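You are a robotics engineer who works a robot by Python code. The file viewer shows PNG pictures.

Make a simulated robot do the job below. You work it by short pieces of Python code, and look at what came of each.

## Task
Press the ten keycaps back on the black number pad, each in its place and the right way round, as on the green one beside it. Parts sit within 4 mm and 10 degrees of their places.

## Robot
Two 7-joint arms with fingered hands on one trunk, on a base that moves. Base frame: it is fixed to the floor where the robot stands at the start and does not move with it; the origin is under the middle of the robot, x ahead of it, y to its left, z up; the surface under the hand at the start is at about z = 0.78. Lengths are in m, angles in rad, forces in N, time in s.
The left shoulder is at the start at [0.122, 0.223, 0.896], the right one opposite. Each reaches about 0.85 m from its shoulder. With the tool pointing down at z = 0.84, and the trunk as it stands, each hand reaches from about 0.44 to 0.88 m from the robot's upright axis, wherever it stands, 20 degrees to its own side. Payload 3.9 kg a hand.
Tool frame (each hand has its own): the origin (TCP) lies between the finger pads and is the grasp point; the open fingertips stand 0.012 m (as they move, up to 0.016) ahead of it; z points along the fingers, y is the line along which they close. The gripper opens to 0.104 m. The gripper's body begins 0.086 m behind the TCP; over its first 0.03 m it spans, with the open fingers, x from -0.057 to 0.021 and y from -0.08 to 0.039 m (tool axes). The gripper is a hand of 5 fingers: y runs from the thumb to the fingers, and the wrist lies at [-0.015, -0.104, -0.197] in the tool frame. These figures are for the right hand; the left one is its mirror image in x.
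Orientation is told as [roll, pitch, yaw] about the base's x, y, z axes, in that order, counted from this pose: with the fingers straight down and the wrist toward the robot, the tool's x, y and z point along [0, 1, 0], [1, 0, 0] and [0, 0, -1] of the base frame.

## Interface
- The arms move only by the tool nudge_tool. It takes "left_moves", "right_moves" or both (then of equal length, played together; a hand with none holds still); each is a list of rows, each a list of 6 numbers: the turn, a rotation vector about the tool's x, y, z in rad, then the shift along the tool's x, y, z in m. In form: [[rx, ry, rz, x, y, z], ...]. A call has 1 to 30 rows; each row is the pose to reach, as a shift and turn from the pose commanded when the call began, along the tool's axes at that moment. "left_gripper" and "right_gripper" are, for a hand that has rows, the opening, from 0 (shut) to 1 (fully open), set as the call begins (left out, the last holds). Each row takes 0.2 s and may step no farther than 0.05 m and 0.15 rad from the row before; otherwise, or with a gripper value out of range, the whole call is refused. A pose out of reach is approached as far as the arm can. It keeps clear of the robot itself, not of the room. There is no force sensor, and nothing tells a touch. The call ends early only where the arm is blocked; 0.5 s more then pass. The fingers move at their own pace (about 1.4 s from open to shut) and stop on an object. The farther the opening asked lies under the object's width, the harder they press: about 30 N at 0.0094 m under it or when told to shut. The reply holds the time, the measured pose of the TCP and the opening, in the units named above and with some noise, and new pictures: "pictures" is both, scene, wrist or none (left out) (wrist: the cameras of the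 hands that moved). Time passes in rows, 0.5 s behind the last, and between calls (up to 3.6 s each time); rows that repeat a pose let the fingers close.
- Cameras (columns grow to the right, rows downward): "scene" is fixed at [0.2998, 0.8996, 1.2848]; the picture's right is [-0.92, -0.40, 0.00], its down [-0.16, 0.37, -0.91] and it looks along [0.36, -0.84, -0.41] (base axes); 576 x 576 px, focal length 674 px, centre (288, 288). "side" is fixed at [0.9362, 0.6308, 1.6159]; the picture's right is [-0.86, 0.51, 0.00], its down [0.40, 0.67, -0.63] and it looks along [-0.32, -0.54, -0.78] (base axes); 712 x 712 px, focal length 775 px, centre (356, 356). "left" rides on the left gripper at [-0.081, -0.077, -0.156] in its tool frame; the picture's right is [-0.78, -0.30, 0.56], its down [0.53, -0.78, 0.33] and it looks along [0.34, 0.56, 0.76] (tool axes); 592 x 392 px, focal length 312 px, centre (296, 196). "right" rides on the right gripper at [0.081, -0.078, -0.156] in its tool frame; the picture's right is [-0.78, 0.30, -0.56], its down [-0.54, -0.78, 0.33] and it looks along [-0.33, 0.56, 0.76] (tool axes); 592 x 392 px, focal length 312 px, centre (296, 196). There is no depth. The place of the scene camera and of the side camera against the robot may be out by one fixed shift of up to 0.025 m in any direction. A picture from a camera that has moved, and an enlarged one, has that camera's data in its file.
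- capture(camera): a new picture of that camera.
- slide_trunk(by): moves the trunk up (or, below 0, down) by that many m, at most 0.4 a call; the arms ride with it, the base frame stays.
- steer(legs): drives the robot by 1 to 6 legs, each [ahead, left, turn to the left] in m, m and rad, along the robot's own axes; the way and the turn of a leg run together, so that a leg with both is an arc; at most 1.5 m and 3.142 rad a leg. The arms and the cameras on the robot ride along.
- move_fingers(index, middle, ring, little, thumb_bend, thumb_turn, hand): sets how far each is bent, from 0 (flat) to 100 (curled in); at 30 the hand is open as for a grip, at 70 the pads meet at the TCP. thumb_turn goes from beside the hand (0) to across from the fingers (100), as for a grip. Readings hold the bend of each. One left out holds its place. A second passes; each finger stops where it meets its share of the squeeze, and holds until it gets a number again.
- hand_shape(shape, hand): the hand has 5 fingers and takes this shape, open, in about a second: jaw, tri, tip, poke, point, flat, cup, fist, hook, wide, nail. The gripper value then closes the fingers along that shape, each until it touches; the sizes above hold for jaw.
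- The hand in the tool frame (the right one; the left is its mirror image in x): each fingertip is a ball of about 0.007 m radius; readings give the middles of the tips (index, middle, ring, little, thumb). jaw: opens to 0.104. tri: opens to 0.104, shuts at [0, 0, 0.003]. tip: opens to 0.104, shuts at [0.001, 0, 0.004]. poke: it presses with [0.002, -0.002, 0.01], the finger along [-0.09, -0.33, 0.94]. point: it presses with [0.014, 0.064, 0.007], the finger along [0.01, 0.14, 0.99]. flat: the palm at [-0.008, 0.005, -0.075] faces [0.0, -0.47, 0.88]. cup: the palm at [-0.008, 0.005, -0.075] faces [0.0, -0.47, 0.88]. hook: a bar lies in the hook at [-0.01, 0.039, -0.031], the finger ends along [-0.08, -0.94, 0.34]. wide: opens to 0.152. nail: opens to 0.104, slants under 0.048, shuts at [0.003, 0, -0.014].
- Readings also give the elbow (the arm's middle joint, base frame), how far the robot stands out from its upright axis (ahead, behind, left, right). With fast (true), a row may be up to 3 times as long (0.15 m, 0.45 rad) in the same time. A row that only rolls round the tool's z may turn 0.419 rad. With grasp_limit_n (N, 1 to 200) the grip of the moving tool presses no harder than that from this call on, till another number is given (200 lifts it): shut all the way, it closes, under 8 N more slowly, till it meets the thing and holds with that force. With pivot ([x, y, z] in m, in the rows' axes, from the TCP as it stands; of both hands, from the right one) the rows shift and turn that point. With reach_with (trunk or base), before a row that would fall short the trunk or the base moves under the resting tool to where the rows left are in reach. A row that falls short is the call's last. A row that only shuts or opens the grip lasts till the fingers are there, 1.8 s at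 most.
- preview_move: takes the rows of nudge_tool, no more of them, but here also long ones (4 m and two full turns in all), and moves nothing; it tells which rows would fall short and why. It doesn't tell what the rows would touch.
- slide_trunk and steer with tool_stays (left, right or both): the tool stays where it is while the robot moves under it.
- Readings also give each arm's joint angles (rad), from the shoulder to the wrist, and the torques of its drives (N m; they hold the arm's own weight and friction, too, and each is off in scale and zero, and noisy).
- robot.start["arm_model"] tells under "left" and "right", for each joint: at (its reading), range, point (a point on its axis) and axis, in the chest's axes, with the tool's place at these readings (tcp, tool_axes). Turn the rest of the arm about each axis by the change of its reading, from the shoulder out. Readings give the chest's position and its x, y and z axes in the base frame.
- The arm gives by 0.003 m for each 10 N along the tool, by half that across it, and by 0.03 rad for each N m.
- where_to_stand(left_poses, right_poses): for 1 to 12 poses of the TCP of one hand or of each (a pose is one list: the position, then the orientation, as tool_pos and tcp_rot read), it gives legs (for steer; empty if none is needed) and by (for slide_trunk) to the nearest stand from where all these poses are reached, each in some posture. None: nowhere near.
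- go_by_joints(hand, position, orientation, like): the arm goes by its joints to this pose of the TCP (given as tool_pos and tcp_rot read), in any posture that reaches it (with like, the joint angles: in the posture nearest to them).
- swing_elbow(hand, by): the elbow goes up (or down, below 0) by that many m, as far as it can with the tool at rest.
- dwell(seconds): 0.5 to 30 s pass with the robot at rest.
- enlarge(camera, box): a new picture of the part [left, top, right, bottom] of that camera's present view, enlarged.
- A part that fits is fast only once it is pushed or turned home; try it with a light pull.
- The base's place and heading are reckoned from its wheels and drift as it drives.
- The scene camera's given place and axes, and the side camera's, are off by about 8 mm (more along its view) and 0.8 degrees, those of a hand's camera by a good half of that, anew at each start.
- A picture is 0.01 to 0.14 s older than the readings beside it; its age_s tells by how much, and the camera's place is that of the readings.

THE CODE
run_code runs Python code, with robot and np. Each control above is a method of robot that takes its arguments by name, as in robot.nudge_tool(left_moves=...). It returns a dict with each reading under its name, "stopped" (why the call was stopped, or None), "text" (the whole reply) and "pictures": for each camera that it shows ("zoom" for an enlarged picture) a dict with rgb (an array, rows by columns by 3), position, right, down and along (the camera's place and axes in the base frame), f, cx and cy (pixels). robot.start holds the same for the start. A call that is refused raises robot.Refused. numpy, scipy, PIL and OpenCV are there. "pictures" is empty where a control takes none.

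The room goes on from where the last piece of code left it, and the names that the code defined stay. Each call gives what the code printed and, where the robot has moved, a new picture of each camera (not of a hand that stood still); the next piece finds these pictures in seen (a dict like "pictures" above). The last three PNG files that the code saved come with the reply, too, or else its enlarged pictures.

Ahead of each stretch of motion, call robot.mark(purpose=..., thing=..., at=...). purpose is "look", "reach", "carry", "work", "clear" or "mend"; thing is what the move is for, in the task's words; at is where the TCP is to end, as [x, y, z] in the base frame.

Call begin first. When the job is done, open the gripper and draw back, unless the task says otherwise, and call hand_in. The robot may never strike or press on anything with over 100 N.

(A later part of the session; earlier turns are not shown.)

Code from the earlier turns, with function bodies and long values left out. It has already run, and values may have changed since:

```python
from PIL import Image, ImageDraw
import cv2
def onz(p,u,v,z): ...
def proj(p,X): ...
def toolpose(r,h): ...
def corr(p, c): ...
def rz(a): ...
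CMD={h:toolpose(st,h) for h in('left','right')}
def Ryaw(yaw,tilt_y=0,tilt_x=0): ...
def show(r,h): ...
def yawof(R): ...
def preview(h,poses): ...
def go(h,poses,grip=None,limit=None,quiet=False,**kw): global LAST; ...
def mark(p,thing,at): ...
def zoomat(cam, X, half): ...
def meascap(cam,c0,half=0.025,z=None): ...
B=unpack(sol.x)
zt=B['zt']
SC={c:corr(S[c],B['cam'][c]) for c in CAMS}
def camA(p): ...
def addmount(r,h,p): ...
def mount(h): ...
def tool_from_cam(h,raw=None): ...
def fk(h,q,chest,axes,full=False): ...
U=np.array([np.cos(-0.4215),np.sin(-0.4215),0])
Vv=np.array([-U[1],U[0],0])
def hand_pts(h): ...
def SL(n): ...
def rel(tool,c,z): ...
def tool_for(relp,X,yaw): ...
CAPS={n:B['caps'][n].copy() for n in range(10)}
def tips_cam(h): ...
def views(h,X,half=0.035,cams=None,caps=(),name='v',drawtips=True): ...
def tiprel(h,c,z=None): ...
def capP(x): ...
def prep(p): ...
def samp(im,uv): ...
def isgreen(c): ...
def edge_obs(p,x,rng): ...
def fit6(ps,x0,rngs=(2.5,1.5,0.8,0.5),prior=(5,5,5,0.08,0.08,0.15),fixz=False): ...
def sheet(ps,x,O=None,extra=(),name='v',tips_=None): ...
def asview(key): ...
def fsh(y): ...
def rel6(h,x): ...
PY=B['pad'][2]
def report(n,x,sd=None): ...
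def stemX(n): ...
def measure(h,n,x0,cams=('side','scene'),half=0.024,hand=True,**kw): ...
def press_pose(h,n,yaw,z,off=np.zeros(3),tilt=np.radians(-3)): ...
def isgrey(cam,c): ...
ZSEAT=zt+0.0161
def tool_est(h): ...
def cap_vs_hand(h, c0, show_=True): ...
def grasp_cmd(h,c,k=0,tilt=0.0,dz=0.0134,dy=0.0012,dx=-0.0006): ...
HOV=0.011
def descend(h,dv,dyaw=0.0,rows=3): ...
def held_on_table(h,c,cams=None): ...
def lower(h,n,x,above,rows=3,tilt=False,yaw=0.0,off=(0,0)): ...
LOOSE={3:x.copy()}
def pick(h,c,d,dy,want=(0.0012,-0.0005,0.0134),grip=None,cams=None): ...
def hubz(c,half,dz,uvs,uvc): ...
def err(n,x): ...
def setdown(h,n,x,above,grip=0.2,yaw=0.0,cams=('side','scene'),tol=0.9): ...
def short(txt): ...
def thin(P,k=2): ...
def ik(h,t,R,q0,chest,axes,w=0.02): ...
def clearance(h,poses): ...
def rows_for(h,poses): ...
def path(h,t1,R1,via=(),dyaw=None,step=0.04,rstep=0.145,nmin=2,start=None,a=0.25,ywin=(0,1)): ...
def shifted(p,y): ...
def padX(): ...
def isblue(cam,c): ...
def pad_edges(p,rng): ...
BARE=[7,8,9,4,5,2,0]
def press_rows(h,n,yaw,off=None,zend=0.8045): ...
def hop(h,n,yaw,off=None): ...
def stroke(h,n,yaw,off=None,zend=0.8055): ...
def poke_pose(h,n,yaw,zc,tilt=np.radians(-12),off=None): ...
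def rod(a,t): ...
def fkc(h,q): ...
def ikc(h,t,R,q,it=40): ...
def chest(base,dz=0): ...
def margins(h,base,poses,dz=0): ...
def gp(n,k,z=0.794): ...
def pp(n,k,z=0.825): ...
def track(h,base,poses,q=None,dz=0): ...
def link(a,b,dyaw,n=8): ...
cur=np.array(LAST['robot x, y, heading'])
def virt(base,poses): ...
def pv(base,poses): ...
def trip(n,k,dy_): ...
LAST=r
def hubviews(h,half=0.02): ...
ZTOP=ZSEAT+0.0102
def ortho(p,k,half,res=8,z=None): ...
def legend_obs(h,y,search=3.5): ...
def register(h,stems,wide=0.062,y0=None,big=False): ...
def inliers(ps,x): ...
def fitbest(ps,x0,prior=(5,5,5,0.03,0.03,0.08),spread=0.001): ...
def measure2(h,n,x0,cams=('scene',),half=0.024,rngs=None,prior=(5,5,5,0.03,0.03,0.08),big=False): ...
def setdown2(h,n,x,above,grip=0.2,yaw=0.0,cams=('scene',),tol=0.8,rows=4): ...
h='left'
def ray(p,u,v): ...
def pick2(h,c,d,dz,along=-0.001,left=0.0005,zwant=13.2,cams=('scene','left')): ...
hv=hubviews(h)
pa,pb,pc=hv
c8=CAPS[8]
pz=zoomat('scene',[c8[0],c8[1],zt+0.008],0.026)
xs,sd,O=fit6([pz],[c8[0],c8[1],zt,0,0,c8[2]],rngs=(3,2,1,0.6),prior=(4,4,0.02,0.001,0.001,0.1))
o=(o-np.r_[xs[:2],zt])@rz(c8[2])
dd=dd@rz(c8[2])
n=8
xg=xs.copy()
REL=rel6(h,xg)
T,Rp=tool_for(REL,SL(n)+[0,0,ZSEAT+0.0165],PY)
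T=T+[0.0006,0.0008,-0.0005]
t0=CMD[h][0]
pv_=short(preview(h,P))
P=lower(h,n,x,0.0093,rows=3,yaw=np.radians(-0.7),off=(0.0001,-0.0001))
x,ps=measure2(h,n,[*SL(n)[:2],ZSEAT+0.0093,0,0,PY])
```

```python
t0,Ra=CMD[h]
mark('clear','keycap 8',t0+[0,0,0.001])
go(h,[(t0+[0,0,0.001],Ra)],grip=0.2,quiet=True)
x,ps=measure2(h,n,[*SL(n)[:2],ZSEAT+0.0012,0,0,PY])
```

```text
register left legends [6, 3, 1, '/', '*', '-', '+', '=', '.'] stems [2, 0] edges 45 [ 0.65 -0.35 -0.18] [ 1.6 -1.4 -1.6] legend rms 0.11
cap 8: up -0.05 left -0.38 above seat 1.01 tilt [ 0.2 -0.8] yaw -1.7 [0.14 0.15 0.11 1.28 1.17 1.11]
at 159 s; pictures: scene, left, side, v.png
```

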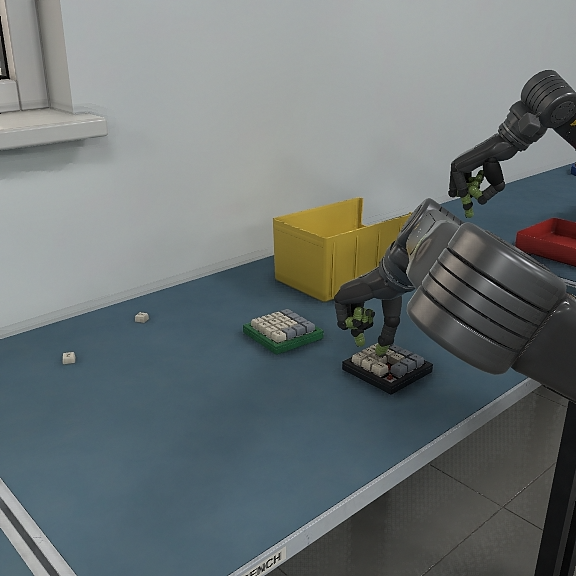

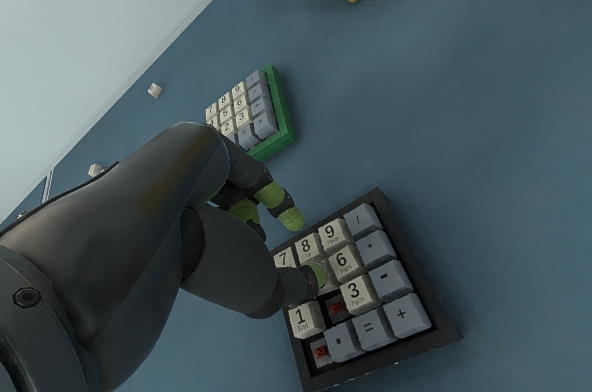

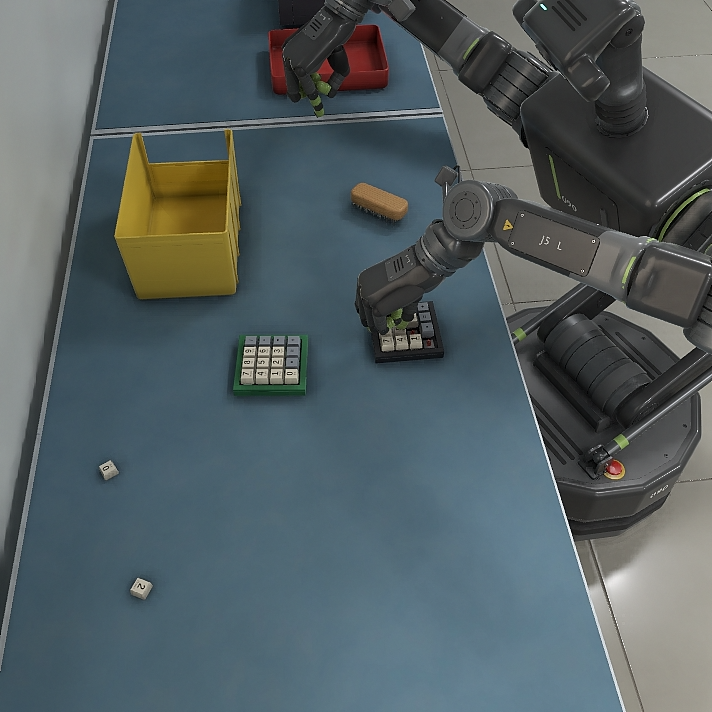

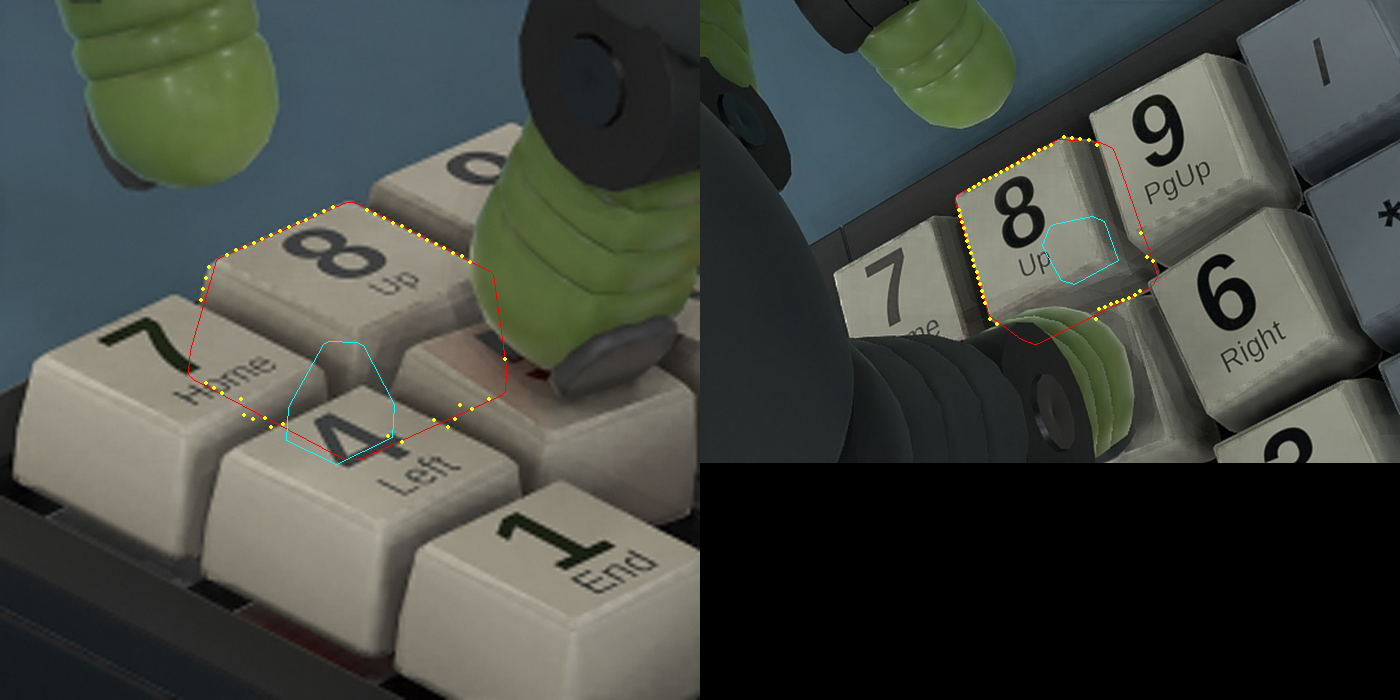

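```python
LOOSE[8]=x.copy(); BARE.remove(8)
print(cur,U,Vv,LAST['robot x, y, heading'])
def stand(u,v,hd): return np.r_[(u*np.array(U)[:2]+v*np.array(Vv)[:2]),np.radians(hd)]
for st in [(0.0,0.27,-32),(0.015,0.23,-28),(0.03,0.20,-24),(0.015,0.21,-26)]:
    bs=stand(*st); print(st,bs.round(3))
    print('  trip2',pv(bs,trip(2,-1,152)),' trip0',pv(bs,trip(0,0,29)))
    for dy_ in (0,-30,-60):
        Ps=[(pp(0,0)[0]+[0,0,0.03],Ryaw(PY))]+[poke_pose('left',k,PY+np.radians(dy_),z) for k in(0,2,5,8,9) for z in(0.8225,0.8055)]
        print('  poke',dy_,pv(bs,Ps))
```

```text
[-0.0028 -0.0026  0.004 ] [ 0.9125 -0.4091  0.    ] [0.4091 0.9125 0.    ] [-0.0028, -0.0026, 0.004]
(0.0, 0.27, -32) [ 0.11   0.246 -0.559]
  trip2 ok  trip0 ok
  poke 0 1|the arm would meet the robot's body|0.004
  poke -30 1, 2, 3, 5|the arm would meet the robot's body|0.004
  poke -60 1|the arm would meet the robot's body|0.004
(0.015, 0.23, -28) [ 0.108  0.204 -0.489]
  trip2 ok  trip0 ok
  poke 0 1, 2, 3|the arm would meet the robot's body|0.004
  poke -30 1, 2, 3, 4, 5, 7|the arm would meet the robot's body|0.004
  poke -60 1, 2, 3|the arm would meet the robot's body|0.004
(0.03, 0.2, -24) [ 0.109  0.17  -0.419]
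  trip2 ok  trip0 ok
  poke 0 2, 3, 4, 5|joint 4 at its end (1 is at the shoulder|0.016
  poke -30 2, 3, 4, 5, 6, 7|joint 4 at its end (1 is at the shoulder|0.02
  poke -60 2, 3|joint 4 at its end (1 is at the shoulder|0.021
(0.015, 0.21, -26) [ 0.1    0.185 -0.454]
  trip2 ok  trip0 ok
  poke 0 2, 3, 5|joint 4 at its end (1 is at the shoulder|0.012
  poke -30 2, 3, 4, 5, 7|joint 4 at its end (1 is at the shoulder|0.018
  poke -60 2|joint 4 at its end (1 is at the shoulder|0.016
at 159 s; pictures: scene, side
```

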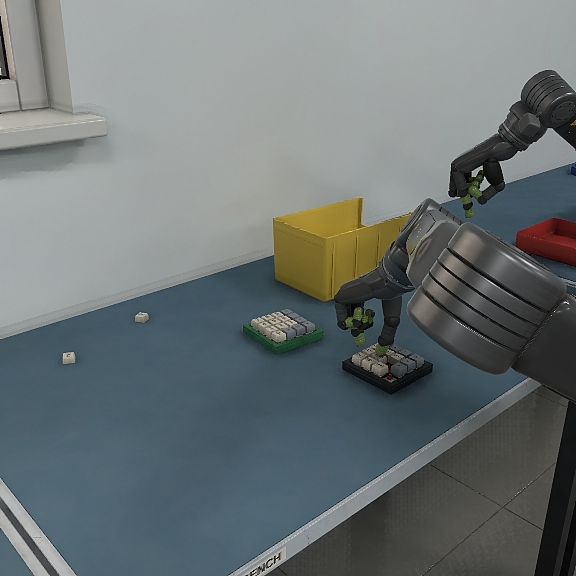

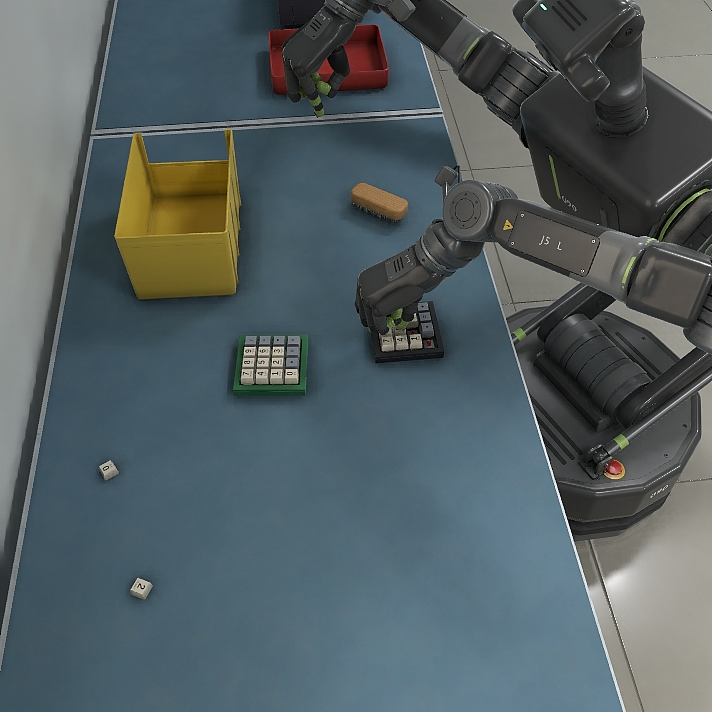

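```python
for st in [(-0.02,0.27,-32),(-0.04,0.27,-32),(-0.02,0.23,-28),(-0.02,0.27,-38),(-0.04,0.30,-38),(0,0.27,-38),(0,0.27,-26),(-0.02,0.27,-26),(-0.01,0.25,-32)]:
    bs=stand(*st); print(st,bs.round(3))
    print('  trip2',pv(bs,trip(2,-1,152)),' trip0',pv(bs,trip(0,0,29)))
    out=[]
    for dy_ in (0,-60,-90):
        Ps=[pp(0,0)]+[poke_pose('left',k,PY+np.radians(dy_),z) for k in(0,2,5,8,9) for z in(0.8225,0.8055)]
        out.append(f'{dy_}: '+pv(bs,Ps)[:45])
    print('  poke',out)
```

```text
(-0.02, 0.27, -32) [ 0.092  0.255 -0.559]
  trip2 ok  trip0 ok
  poke ['0: ok', '-60: ok', '-90: ok']
(-0.04, 0.27, -32) [ 0.074  0.263 -0.559]
  trip2 ok  trip0 6|the arm is stretched|0.011
  poke ['0: ok', '-60: ok', '-90: ok']
(-0.02, 0.23, -28) [ 0.076  0.218 -0.489]
  trip2 ok  trip0 ok
  poke ['0: ok', '-60: ok', '-90: ok']
(-0.02, 0.27, -38) [ 0.092  0.255 -0.663]
  trip2 ok  trip0 ok
  poke ['0: 3|joint 4 at its end (1 is at the shoulder|0.', '-60: 2, 3|joint 4 at its end (1 is at the shoulder', '-90: ok']
(-0.04, 0.3, -38) [ 0.086  0.29  -0.663]
  trip2 ok  trip0 ok
  poke ['0: ok', '-60: ok', '-90: ok']
(0, 0.27, -38) [ 0.11   0.246 -0.663]
  trip2 ok  trip0 ok
  poke ['0: 2, 3|joint 4 at its end (1 is at the shoulder', '-60: 2, 3, 4, 5|joint 4 at its end (1 is at the sh', '-90: 2|joint 4 at its end (1 is at the shoulder|0.']
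(0, 0.27, -26) [ 0.11   0.246 -0.454]
  trip2 ok  trip0 ok
  poke ['0: ok', '-60: ok', '-90: ok']
(-0.02, 0.27, -26) [ 0.092  0.255 -0.454]
  trip2 ok  trip0 6|joint 4 at its end (1 is at the shoulder|0.017
  poke ['0: ok', '-60: ok', '-90: ok']
(-0.01, 0.25, -32) [ 0.093  0.232 -0.559]
  trip2 ok  trip0 ok
  poke ['0: 3|joint 4 at its end (1 is at the shoulder|0.', '-60: ok', '-90: ok']
at 159 s; pictures: scene, side
```

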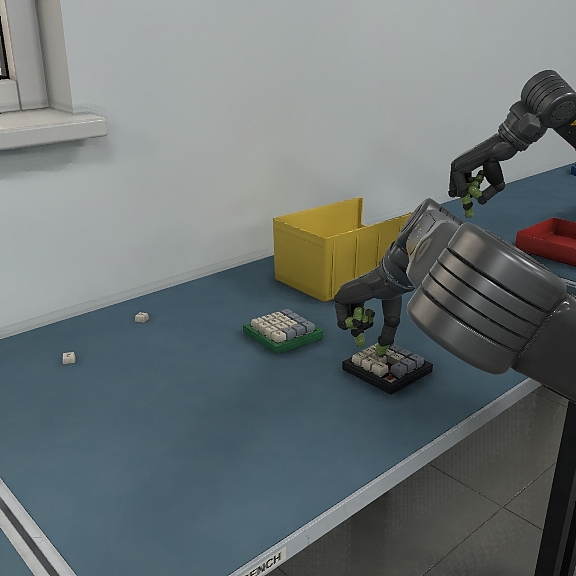

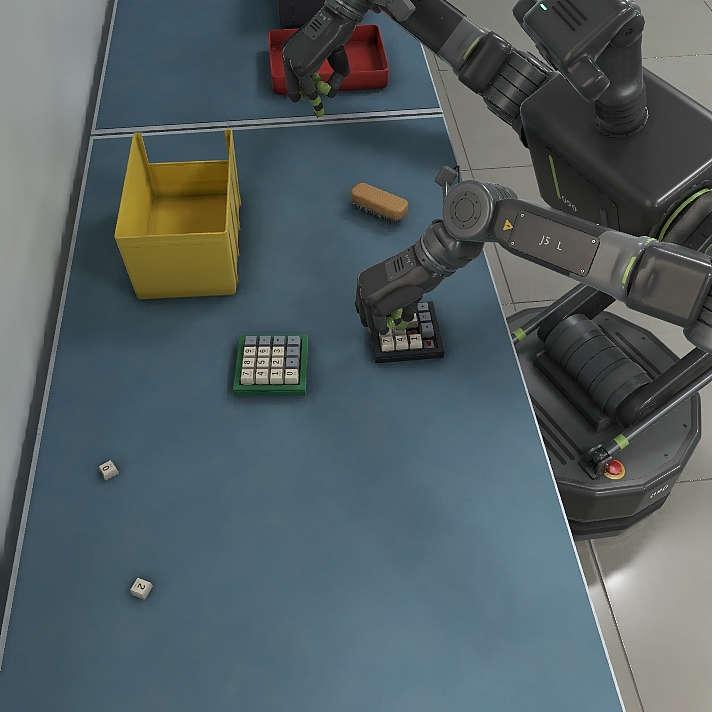

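```python
ODO=[np.eye(3),np.zeros(3)]   # odometry frame -> true frame
if '_corr0' not in globals(): _corr0,_toolpose0,_tfc0=corr,toolpose,tool_from_cam
def corr(p,c):
    q=_corr0(p,c)
    if c is B['cam']['left'] or c is B['cam']['right']:
        q['position']=ODO[0]@q['position']+ODO[1]
        for k in('right','down','along'): q[k]=ODO[0]@q[k]
    return q
def toolpose(r,h):
    t,R=_toolpose0(r,h); return ODO[0]@t+ODO[1],ODO[0]@R
def tool_from_cam(h,raw=None):
    t,R=_tfc0(h,raw); return ODO[0]@t+ODO[1],ODO[0]@R
h='left'
t0,Ra=CMD[h]
T=t0+[0.035,0.045,0.055]
P=path(h,T,Ryaw(yawof(Ra)+0.15),via=[t0+[0,0,0.04]],step=0.03,a=0.2,ywin=(0.3,1))
print(np.array([t for t,R in P]).round(4),short(preview(h,P)))
mark('clear','keycap 8',T)
go(h,P,grip=0.25)
bs=stand(-0.012,0.26,-30); b0=np.array(LAST['robot x, y, heading'])
th=bs[2]-b0[2]; D=(rz(-b0[2])@np.r_[bs[:2]-b0[:2],0]); leg=(rz(-th/2)@D)[:2]*(th/2)/np.sin(th/2)
print(bs,leg,th)
Rm=rz(th); Tend=np.r_[bs[:2],0]+Rm@(T-np.r_[b0[:2],0])
mark('reach','keycap 2',Tend)
r=robot.steer(legs=[[float(leg[0]),float(leg[1]),float(th)]])
print(r['text'][:1800])
b1=np.array(r['robot x, y, heading']); Rm=rz(b1[2]-b0[2])
for hh in CMD: CMD[hh]=(np.r_[b1[:2],0]+Rm@(CMD[hh][0]-np.r_[b0[:2],0]),Rm@CMD[hh][1])
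LAST=r; cur=b1.copy(); show(r,h)
```

```text
[[0.5476 0.0438 0.8319]
 [0.5575 0.0566 0.855 ]
 [0.5729 0.0765 0.8685]
 [0.5813 0.0873 0.8727]] every row is in reach
t 160.6 stopped None pos [0.5791, 0.0881, 0.8731] rot [0.001, 0.006, -0.26] gap 0.0237
 cmd [0.5813 0.0873 0.8727] [ 0.      0.     -0.2597]
 bend [59.0, 93.0, 95.0, 96.0, 61.0, 100.0] tips [0.0002, 0.0196, 0.0058] [0.0007, -0.0218, 0.0023]
 q [2.648, 0.623, -1.84, 1.85, 1.595, -1.182, 0.997] tau [12.09, -1.35, 6.07, -3.19, -0.77, 0.31, 0.14] elbow [0.3446, 0.3992, 1.0642]
[ 0.0954  0.2422 -0.5236] [0.0324 0.2648] -0.5275987755982988
time_s: 162.9
left_tool_pos: [0.6441, 0.0286, 0.8737]
left_tcp_rot: [-0.002, 0.002, -0.782]
left_finger_gap: 0.0237
left_shape: tip
left_bend: [59.0, 93.0, 95.0, 96.0, 61.0, 100.0]
left_fingertips: [[0.0002, 0.0196, 0.0058], [0.0078, -0.0039, -0.0479], [0.0245, -0.0072, -0.0546], [0.0365, -0.0074, -0.0619], [0.0007, -0.0218, 0.0023]]
left_joint angles: [2.649, 0.627, -1.84, 1.855, 1.588, -1.178, 1.004]
left_joint torques: [12.03, -0.54, 6.0, -3.36, -0.72, 0.34, 0.02]
left_elbow: [0.5929, 0.4162, 1.0636]
right_tool_pos: [0.3655, -0.2356, 0.941]
right_tcp_rot: [-0.001, 0.0, -0.518]
right_finger_gap: 0.0001
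right_shape: poke
right_bend: [71.0, 93.0, 95.0, 96.0, 100.0, 100.0]
right_fingertips: [[0.0036, -0.0018, 0.0023], [-0.0085, -0.0041, -0.047], [-0.0256, -0.006, -0.0548], [-0.0374, -0.009, -0.062], [0.0058, -0.0034, -0.0413]]
right_joint angles: [2.688, 1.194, -1.473, 2.101, -1.471, 1.689, -2.231]
right_joint torques: [7.56, -6.96, 4.87, -3.21, -0.68, -0.51, 0.08]
right_elbow: [0.0341, -0.3229, 0.9879]
trunk travel left (down, up): [-0.051, 0.341]
robot x, y, heading: [0.0962, 0.241, -0.52]
stands out: [0.626, 0.457, 0.469, 0.589]
chest position: [0.1732, 0.1986, 0.913]
chest axes: [[0.7949, -0.4564, -0.3997], [0.4981, 0.8671, 0.0006], [0.3463, -0.1996, 0.9166]]
t 162.9 stopped None pos [0.6441, 0.0286, 0.8737] rot [-0.002, 0.002, -0.782] gap 0.0237
 cmd [0.6469 0.0265 0.8727] [ 0.      0.     -0.7837]
 bend [59.0, 93.0, 95.0, 96.0, 61.0, 100.0] tips [0.0002, 0.0196, 0.0058] [0.0007, -0.0218, 0.0023]
 q [2.649, 0.627, -1.84, 1.855, 1.588, -1.178, 1.004] tau [12.03, -0.54, 6.0, -3.36, -0.72, 0.34, 0.02] elbow [0.5929, 0.4162, 1.0636]
at 163 s; pictures: scene, right, left, side
```

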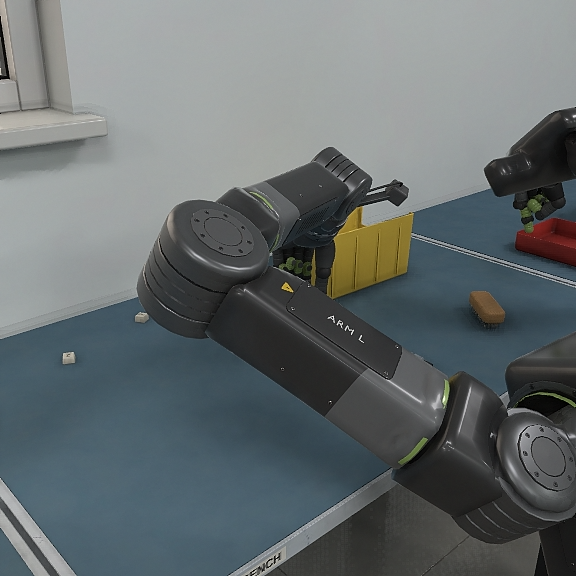

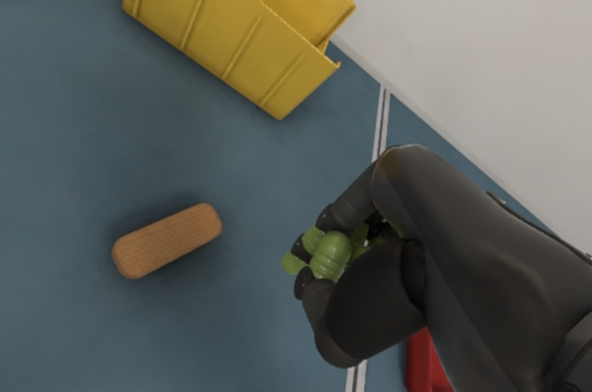

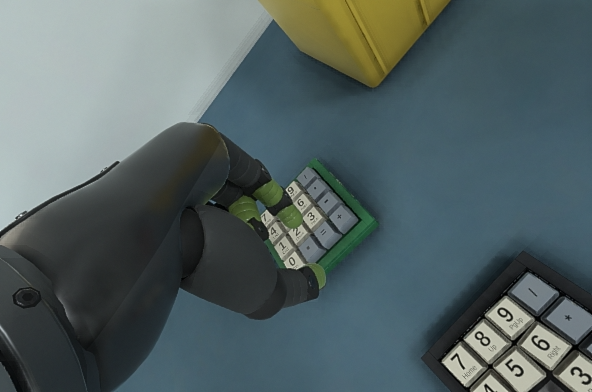

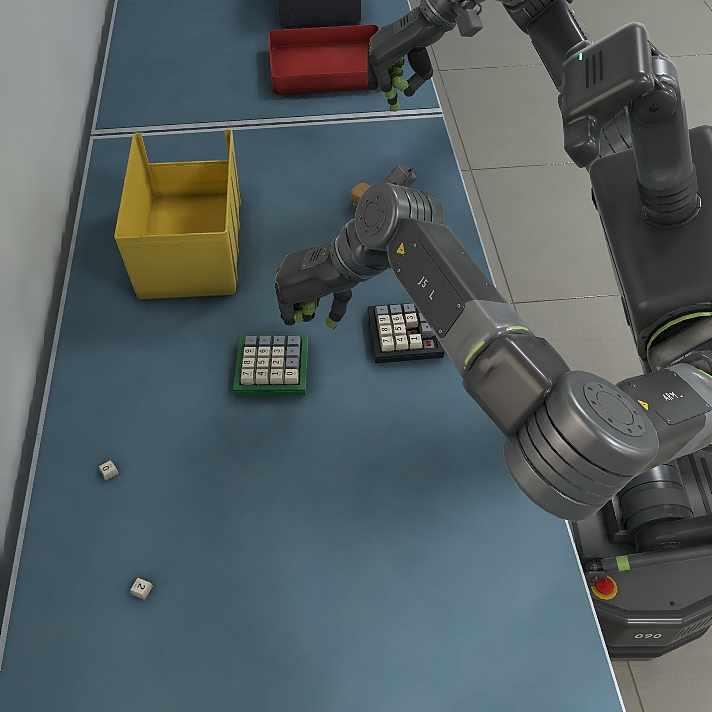

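```python
print(ZTOP,{k:v for k,v in B.items() if k!='cam'})
def orthoX(p,X,half,res=8):
    g=(np.arange(int(2*half*res))-(2*half*res-1)/2)/res/1000
    A,Bb=np.meshgrid(g,g,indexing='ij'); W=X+np.stack([A,Bb,0*A],-1).reshape(-1,3)@rz(PY).T
    uv=proj(p,W).reshape(len(g),len(g),2).astype(np.float32)
    return cv2.remap(cv2.cvtColor(p['rgb'],cv2.COLOR_RGB2GRAY).astype(np.float32),uv[...,0],uv[...,1],cv2.INTER_CUBIC)
ZT=SL(7)[2]+ZTOP
gc=onz(SC['side'],271,361,ZT); print(gc,ZT)
tiles=[]
for X,half in ((np.r_[SL(8)[:2],ZT],0.04),(gc,0.045)):
    pS=zoomat('side',X,half*1.2); pH=zoomat('left',X,half*1.1)
    tiles+=[orthoX(pS,X,40),orthoX(pH,X,40)]
Image.fromarray(np.clip(np.vstack([np.hstack(tiles[:2]),np.hstack(tiles[2:])]),0,255).astype(np.uint8)).save('v.png')
```

```text
0.806295253879588 {'zt': np.float64(0.779995253879588), 'cs': array([0.0182, 0.0157, 0.0099, 0.0017, 0.0007, 0.0008, 0.0001]), 'ss': array([0.0051, 0.0064, 0.0029, 0.0037, 0.0006, 0.0076]), 'pad': array([ 0.5153,  0.0442, -0.4275]), 'pitch': np.float64(0.019058023597655346), 'zs': np.float64(0.7925762121461281), 'caps': {0: array([0.9453, 0.0439, 0.0752]), 1: array([ 0.6658, -0.5257, -1.1052]), 2: array([0.9647, 0.2061, 2.236 ]), 3: array([ 0.5842, -0.4595, -0.4116]), 4: array([ 0.396 , -0.4164, -0.9121]), 5: array([ 0.5328,  0.2759, -2.8588]), 6: array([ 0.4667, -0.0458, -0.5807]), 7: array([ 0.3689, -0.3109,  2.4485]), 8: array([ 0.7756,  0.4055, -0.4859]), 9: array([ 0.6858,  0.1913, -0.995 ])}, 'shift': array([ 0.0031, -0.0057,  0.001 ])}
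[0.7042 0.0091 0.8063] 0.806295253879588
at 163 s; pictures: v.png
```

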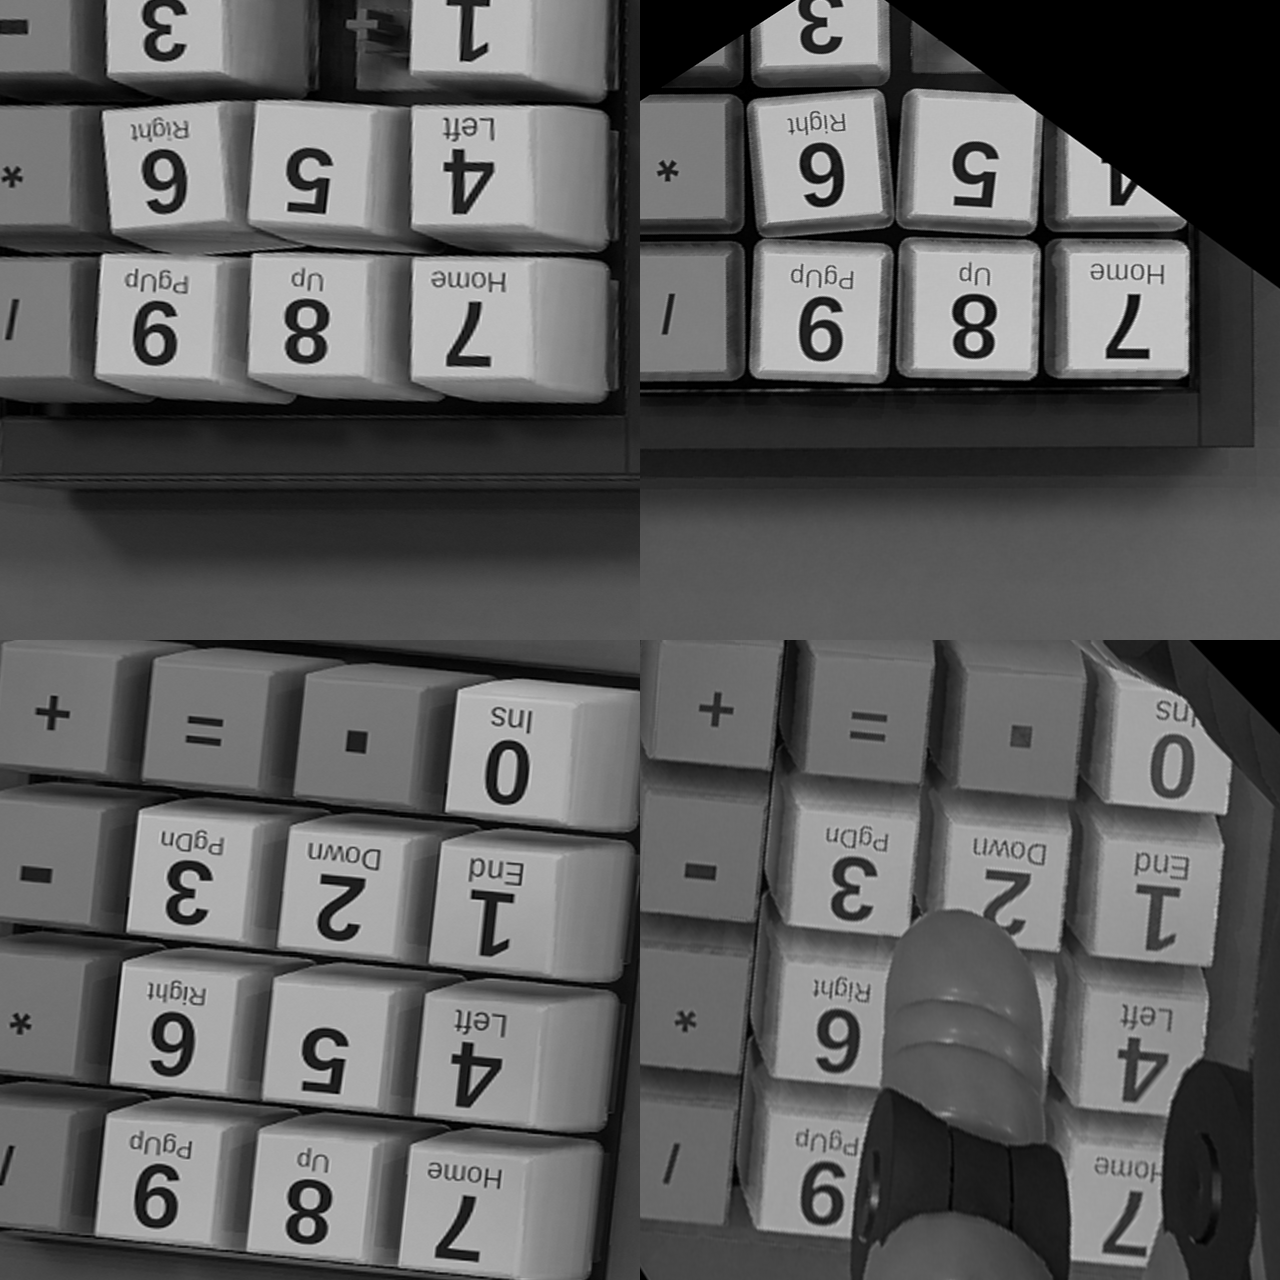

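```python
def setodo(dth,about,dxy):
    Rm=rz(dth); a_=np.r_[about[:2],0]; tt=a_-Rm@a_+np.r_[dxy[:2],0]
    ODO[1]=Rm@ODO[1]+tt; ODO[0]=Rm@ODO[0]
    for hh in CMD: CMD[hh]=(Rm@CMD[hh][0]+tt,Rm@CMD[hh][1])
setodo(-0.003,SL(8),rz(PY)@[0,-0.0012,0])
n=2;h='left'
c,e,p,m=meascap('side',CAPS[2]); print(c,e,CAPS[2])
T,Rg=grasp_cmd(h,CAPS[2],k=-1,dz=0.0136,dy=-0.001)
t0=CMD[h][0]
P=path(h,T+[0,0,HOV],Rg,via=[T+[0,0,0.08],T+[0,0,0.05]],step=0.045,a=0.2,ywin=(0,0.93))
for t,R in P: print(t.round(4),round(np.degrees(yawof(R)),1))
pv_=short(preview(h,P+[(T-[0,0,0.003],Rg)])); print(pv_,clearance(h,P))
# distance of the grasp from the wall side of the table
print('u of cap',CAPS[2][:2]@U[:2],CAPS[0][:2]@U[:2],'table far edge',onz(SC['side'],25,500,zt)@U, 'hand max u',max(((t+hand_pts(h)@R.T)@U).max() for t,R in P))
```

```text
[0.9647 0.206  2.2375] 0.1444172987541122 [0.9647 0.2061 2.236 ]
[0.651  0.0278 0.8727] -43.5
[0.6651 0.0358 0.8727] -38.9
[0.6884 0.0491 0.8727] -31.5
[0.72   0.0671 0.8723] -23.5
[0.7527 0.0857 0.8716] -15.5
[0.7854 0.1043 0.8705] -7.6
[0.818  0.123  0.8687] 0.4
[0.8507 0.1416 0.8662] 8.4
[0.8832 0.1601 0.8623] 16.4
[0.9155 0.1785 0.856 ] 24.4
[0.9453 0.1955 0.8445] 31.9
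[0.9614 0.2046 0.8258] 36.5
[0.9635 0.2059 0.81  ] 38.1
[0.9636 0.2059 0.8046] 38.1
every row is in reach {'bin': np.float64(0.112), 'brush': np.float64(0.291)}
u of cap 0.7959877819330373 0.8445760479031014 table far edge 0.941607438436889 hand max u 0.8480847188872034
at 163 s; pictures: scene, side, 1134_zoom.png
```

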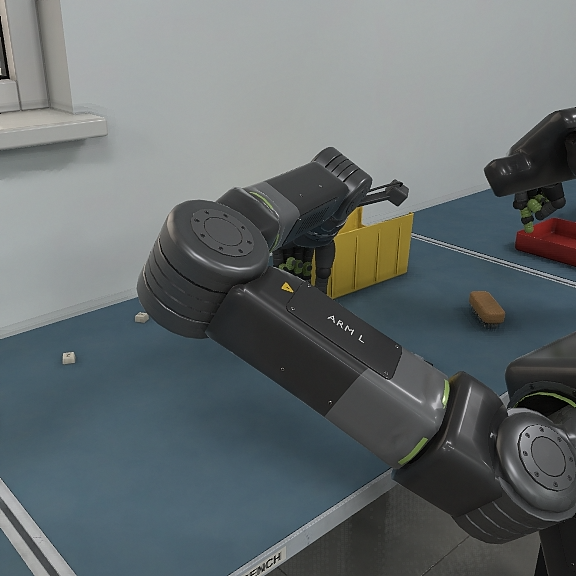

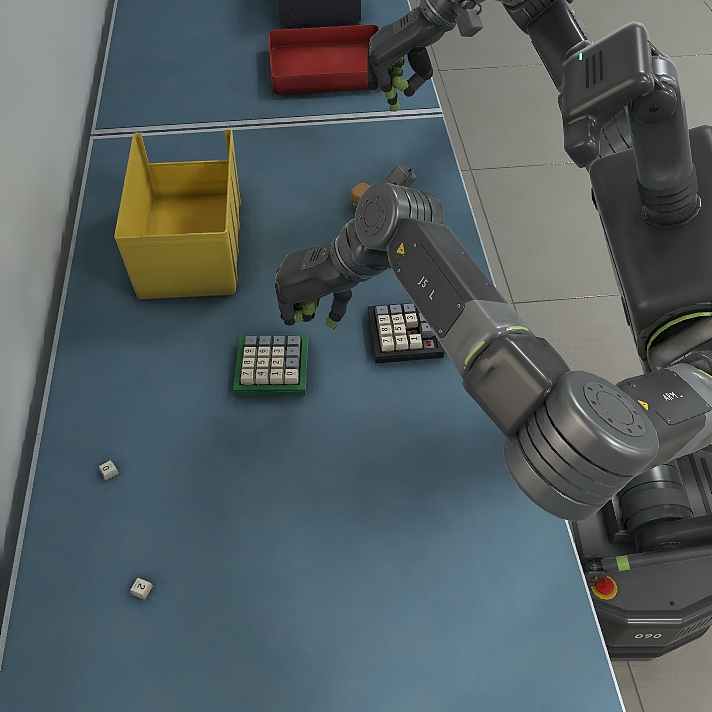

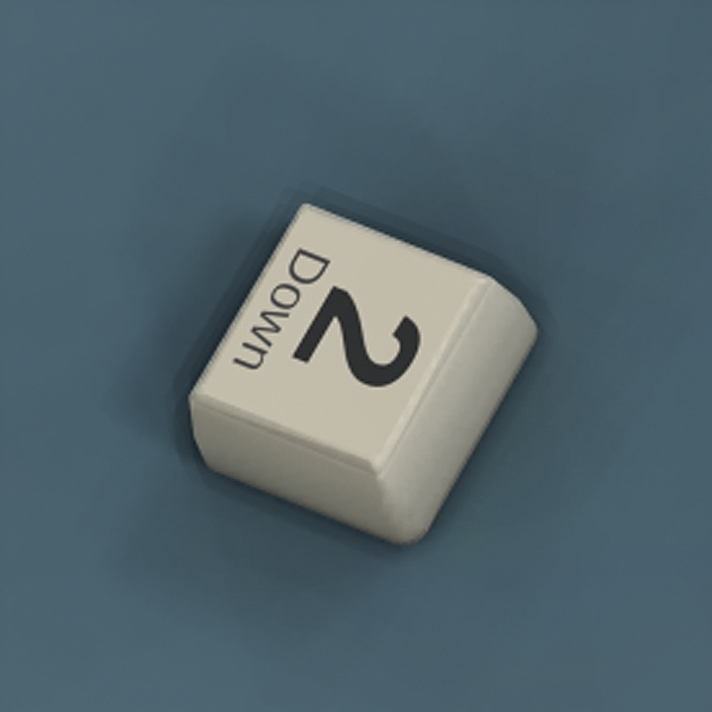

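```python
mark('reach','keycap 2',T)
go(h,P)
d,dy,xc=cap_vs_hand(h,CAPS[2])
zp=zoomat('side',[*B['pad'][:2],zt+0.02],0.05); zq=zoomat('scene',[*B['pad'][:2],zt+0.02],0.05)
M=Image.new('RGB',(712+576,712)); M.paste(Image.fromarray(zp['rgb']),(0,0)); M.paste(Image.fromarray(zq['rgb']),(712,0)); M.save('a1.png')
```

```text
t 167.0 stopped None pos [0.96, 0.2107, 0.8057] rot [0.004, 0.005, 0.669] gap 0.0237
 cmd [0.9636 0.2059 0.8046] [0.     0.     0.6652]
 bend [59.0, 93.0, 95.0, 96.0, 61.0, 100.0] tips [0.0002, 0.0196, 0.0058] [0.0, -0.0212, 0.0029]
 q [2.337, 0.457, -2.103, 0.737, 1.419, -1.463, 1.417] tau [18.41, -0.84, 3.35, -2.77, -0.89, 0.01, 0.07] elbow [0.6295, 0.3437, 0.9942]
TCP from cap (along, left, up) mm [-4.08  1.97 25.32] cap yaw - tool yaw 0.3 z ests [25.7 25.7 24.6] cap [0.9637 0.2067 2.2443] 77
at 167 s; pictures: scene, left, side, v.png, a1.png
```

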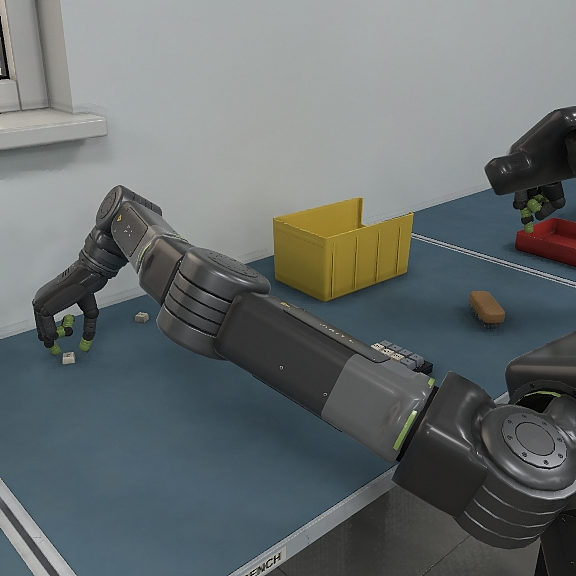

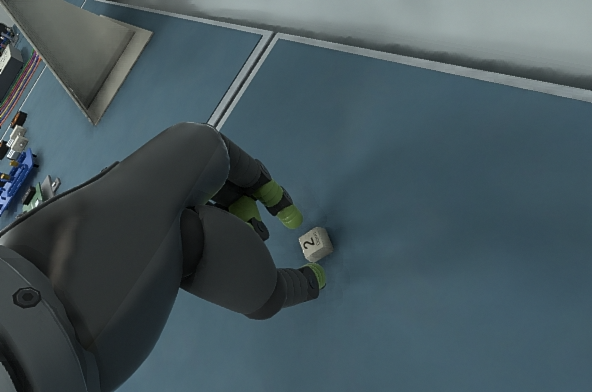

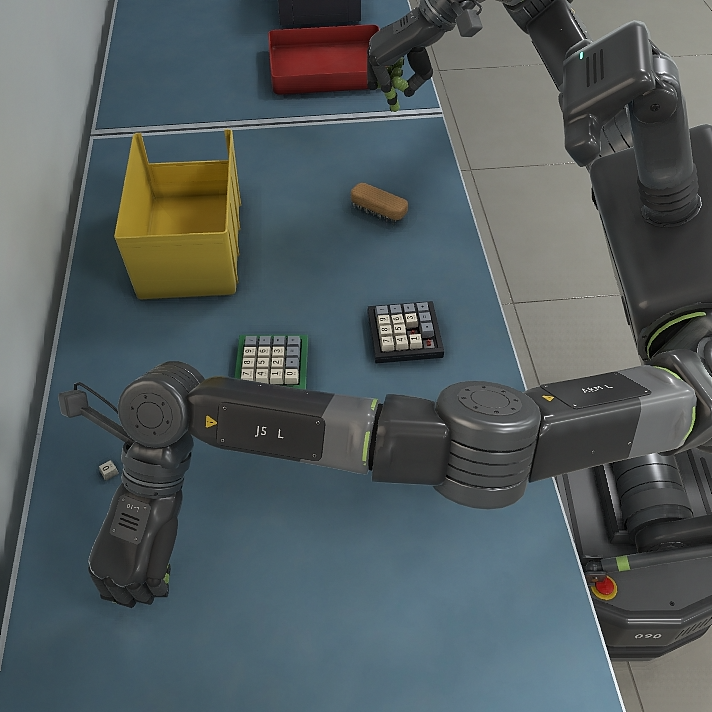

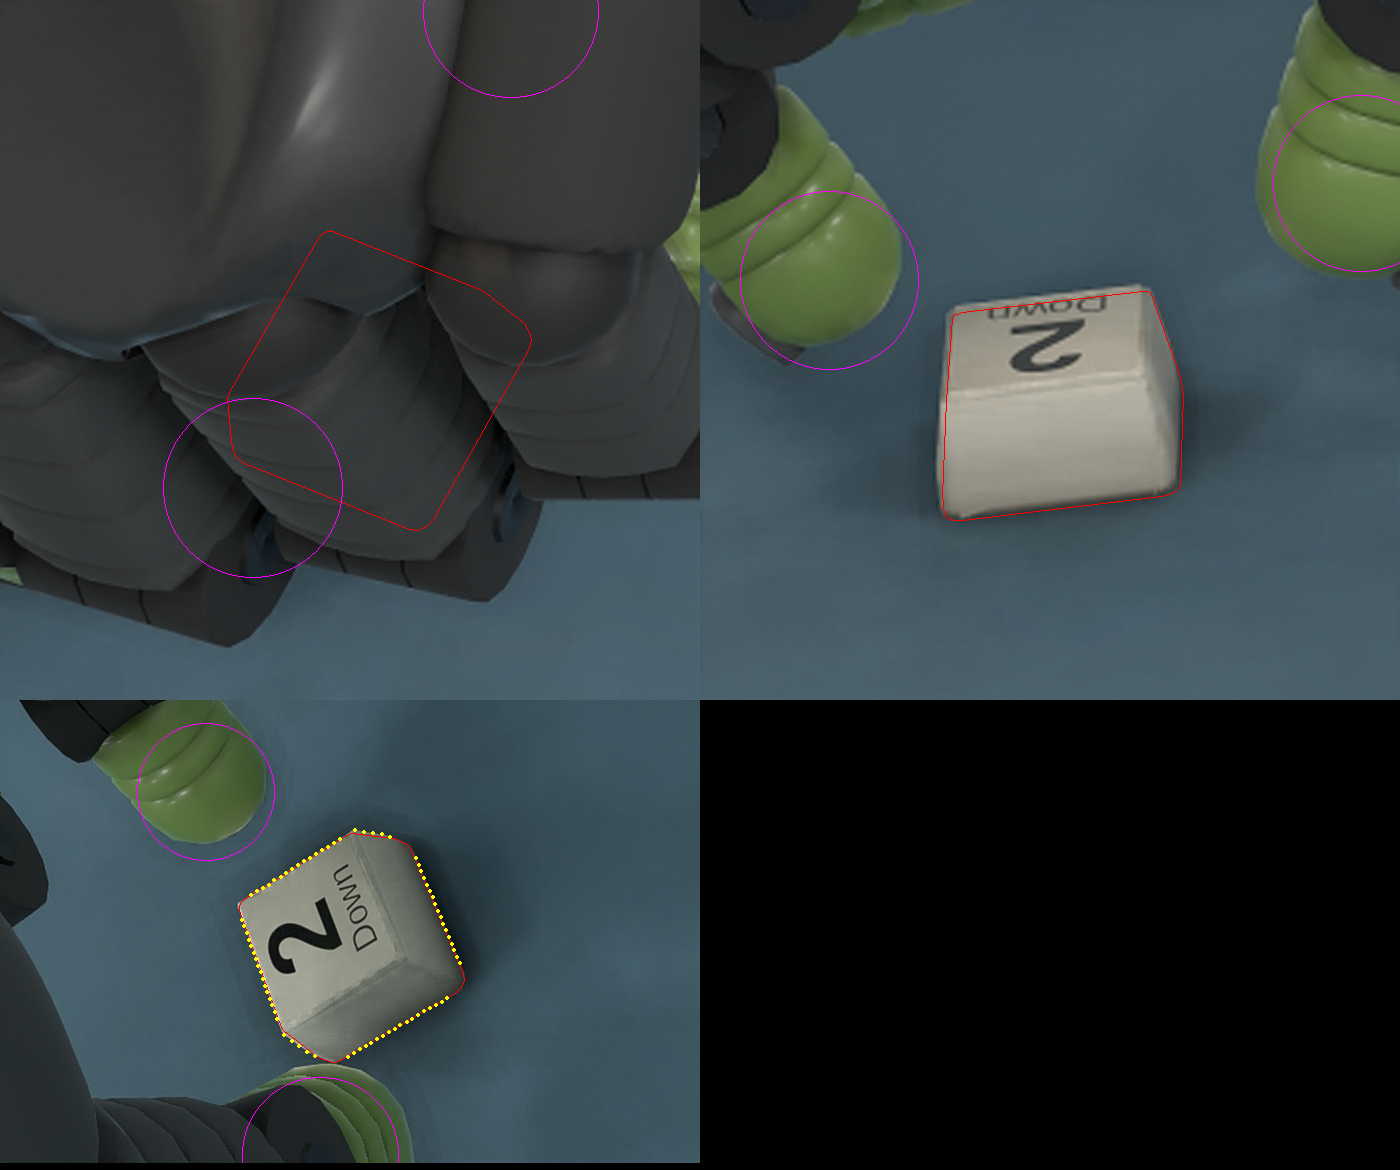

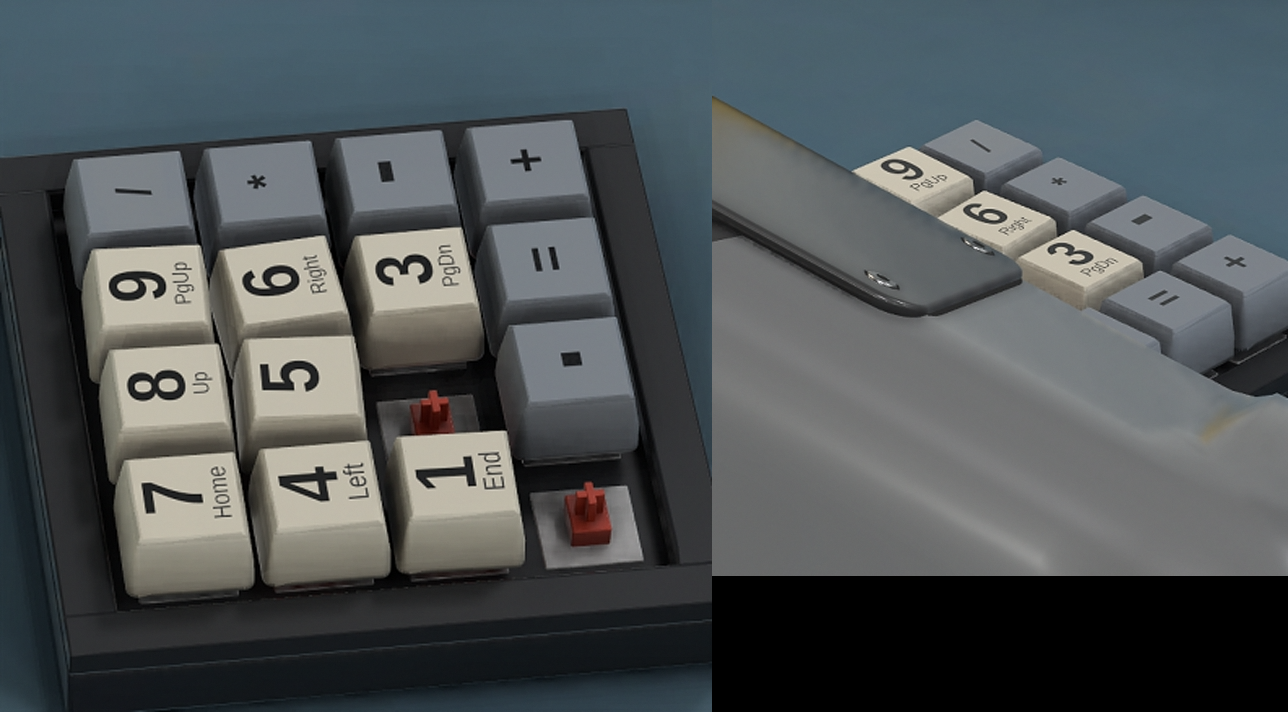

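```python
x,ps=pick2(h,CAPS[2],d,-0.0128,along=-0.0008,left=0.0006)
hv=hubviews(h)
```

```text
z after descent [13.5 12.4 11.8]
t 169.4 stopped None pos [0.9632, 0.2115, 0.7933] rot [0.004, 0.005, 0.669] gap 0.0111
 cmd [0.967  0.2069 0.7918] [0.     0.     0.6652]
 bend [64.0, 96.0, 98.0, 99.0, 66.0, 100.0] tips [-0.001, 0.013, 0.0034] [-0.0002, -0.0136, 0.0025]
 q [2.309, 0.454, -2.098, 0.719, 1.41, -1.443, 1.417] tau [17.26, -0.92, 3.36, -2.12, -0.48, -0.08, 0.07] elbow [0.6264, 0.3389, 0.9867]
cap shift [2.38 0.23 1.4 ] -0.1 z ests [13.3 12.2 11.8] tips [[14.4, -1.4, 7.6], [-12.2, -0.6, 8.6]]
at 169 s; pictures: scene, left, side, v.png, a1.png
```

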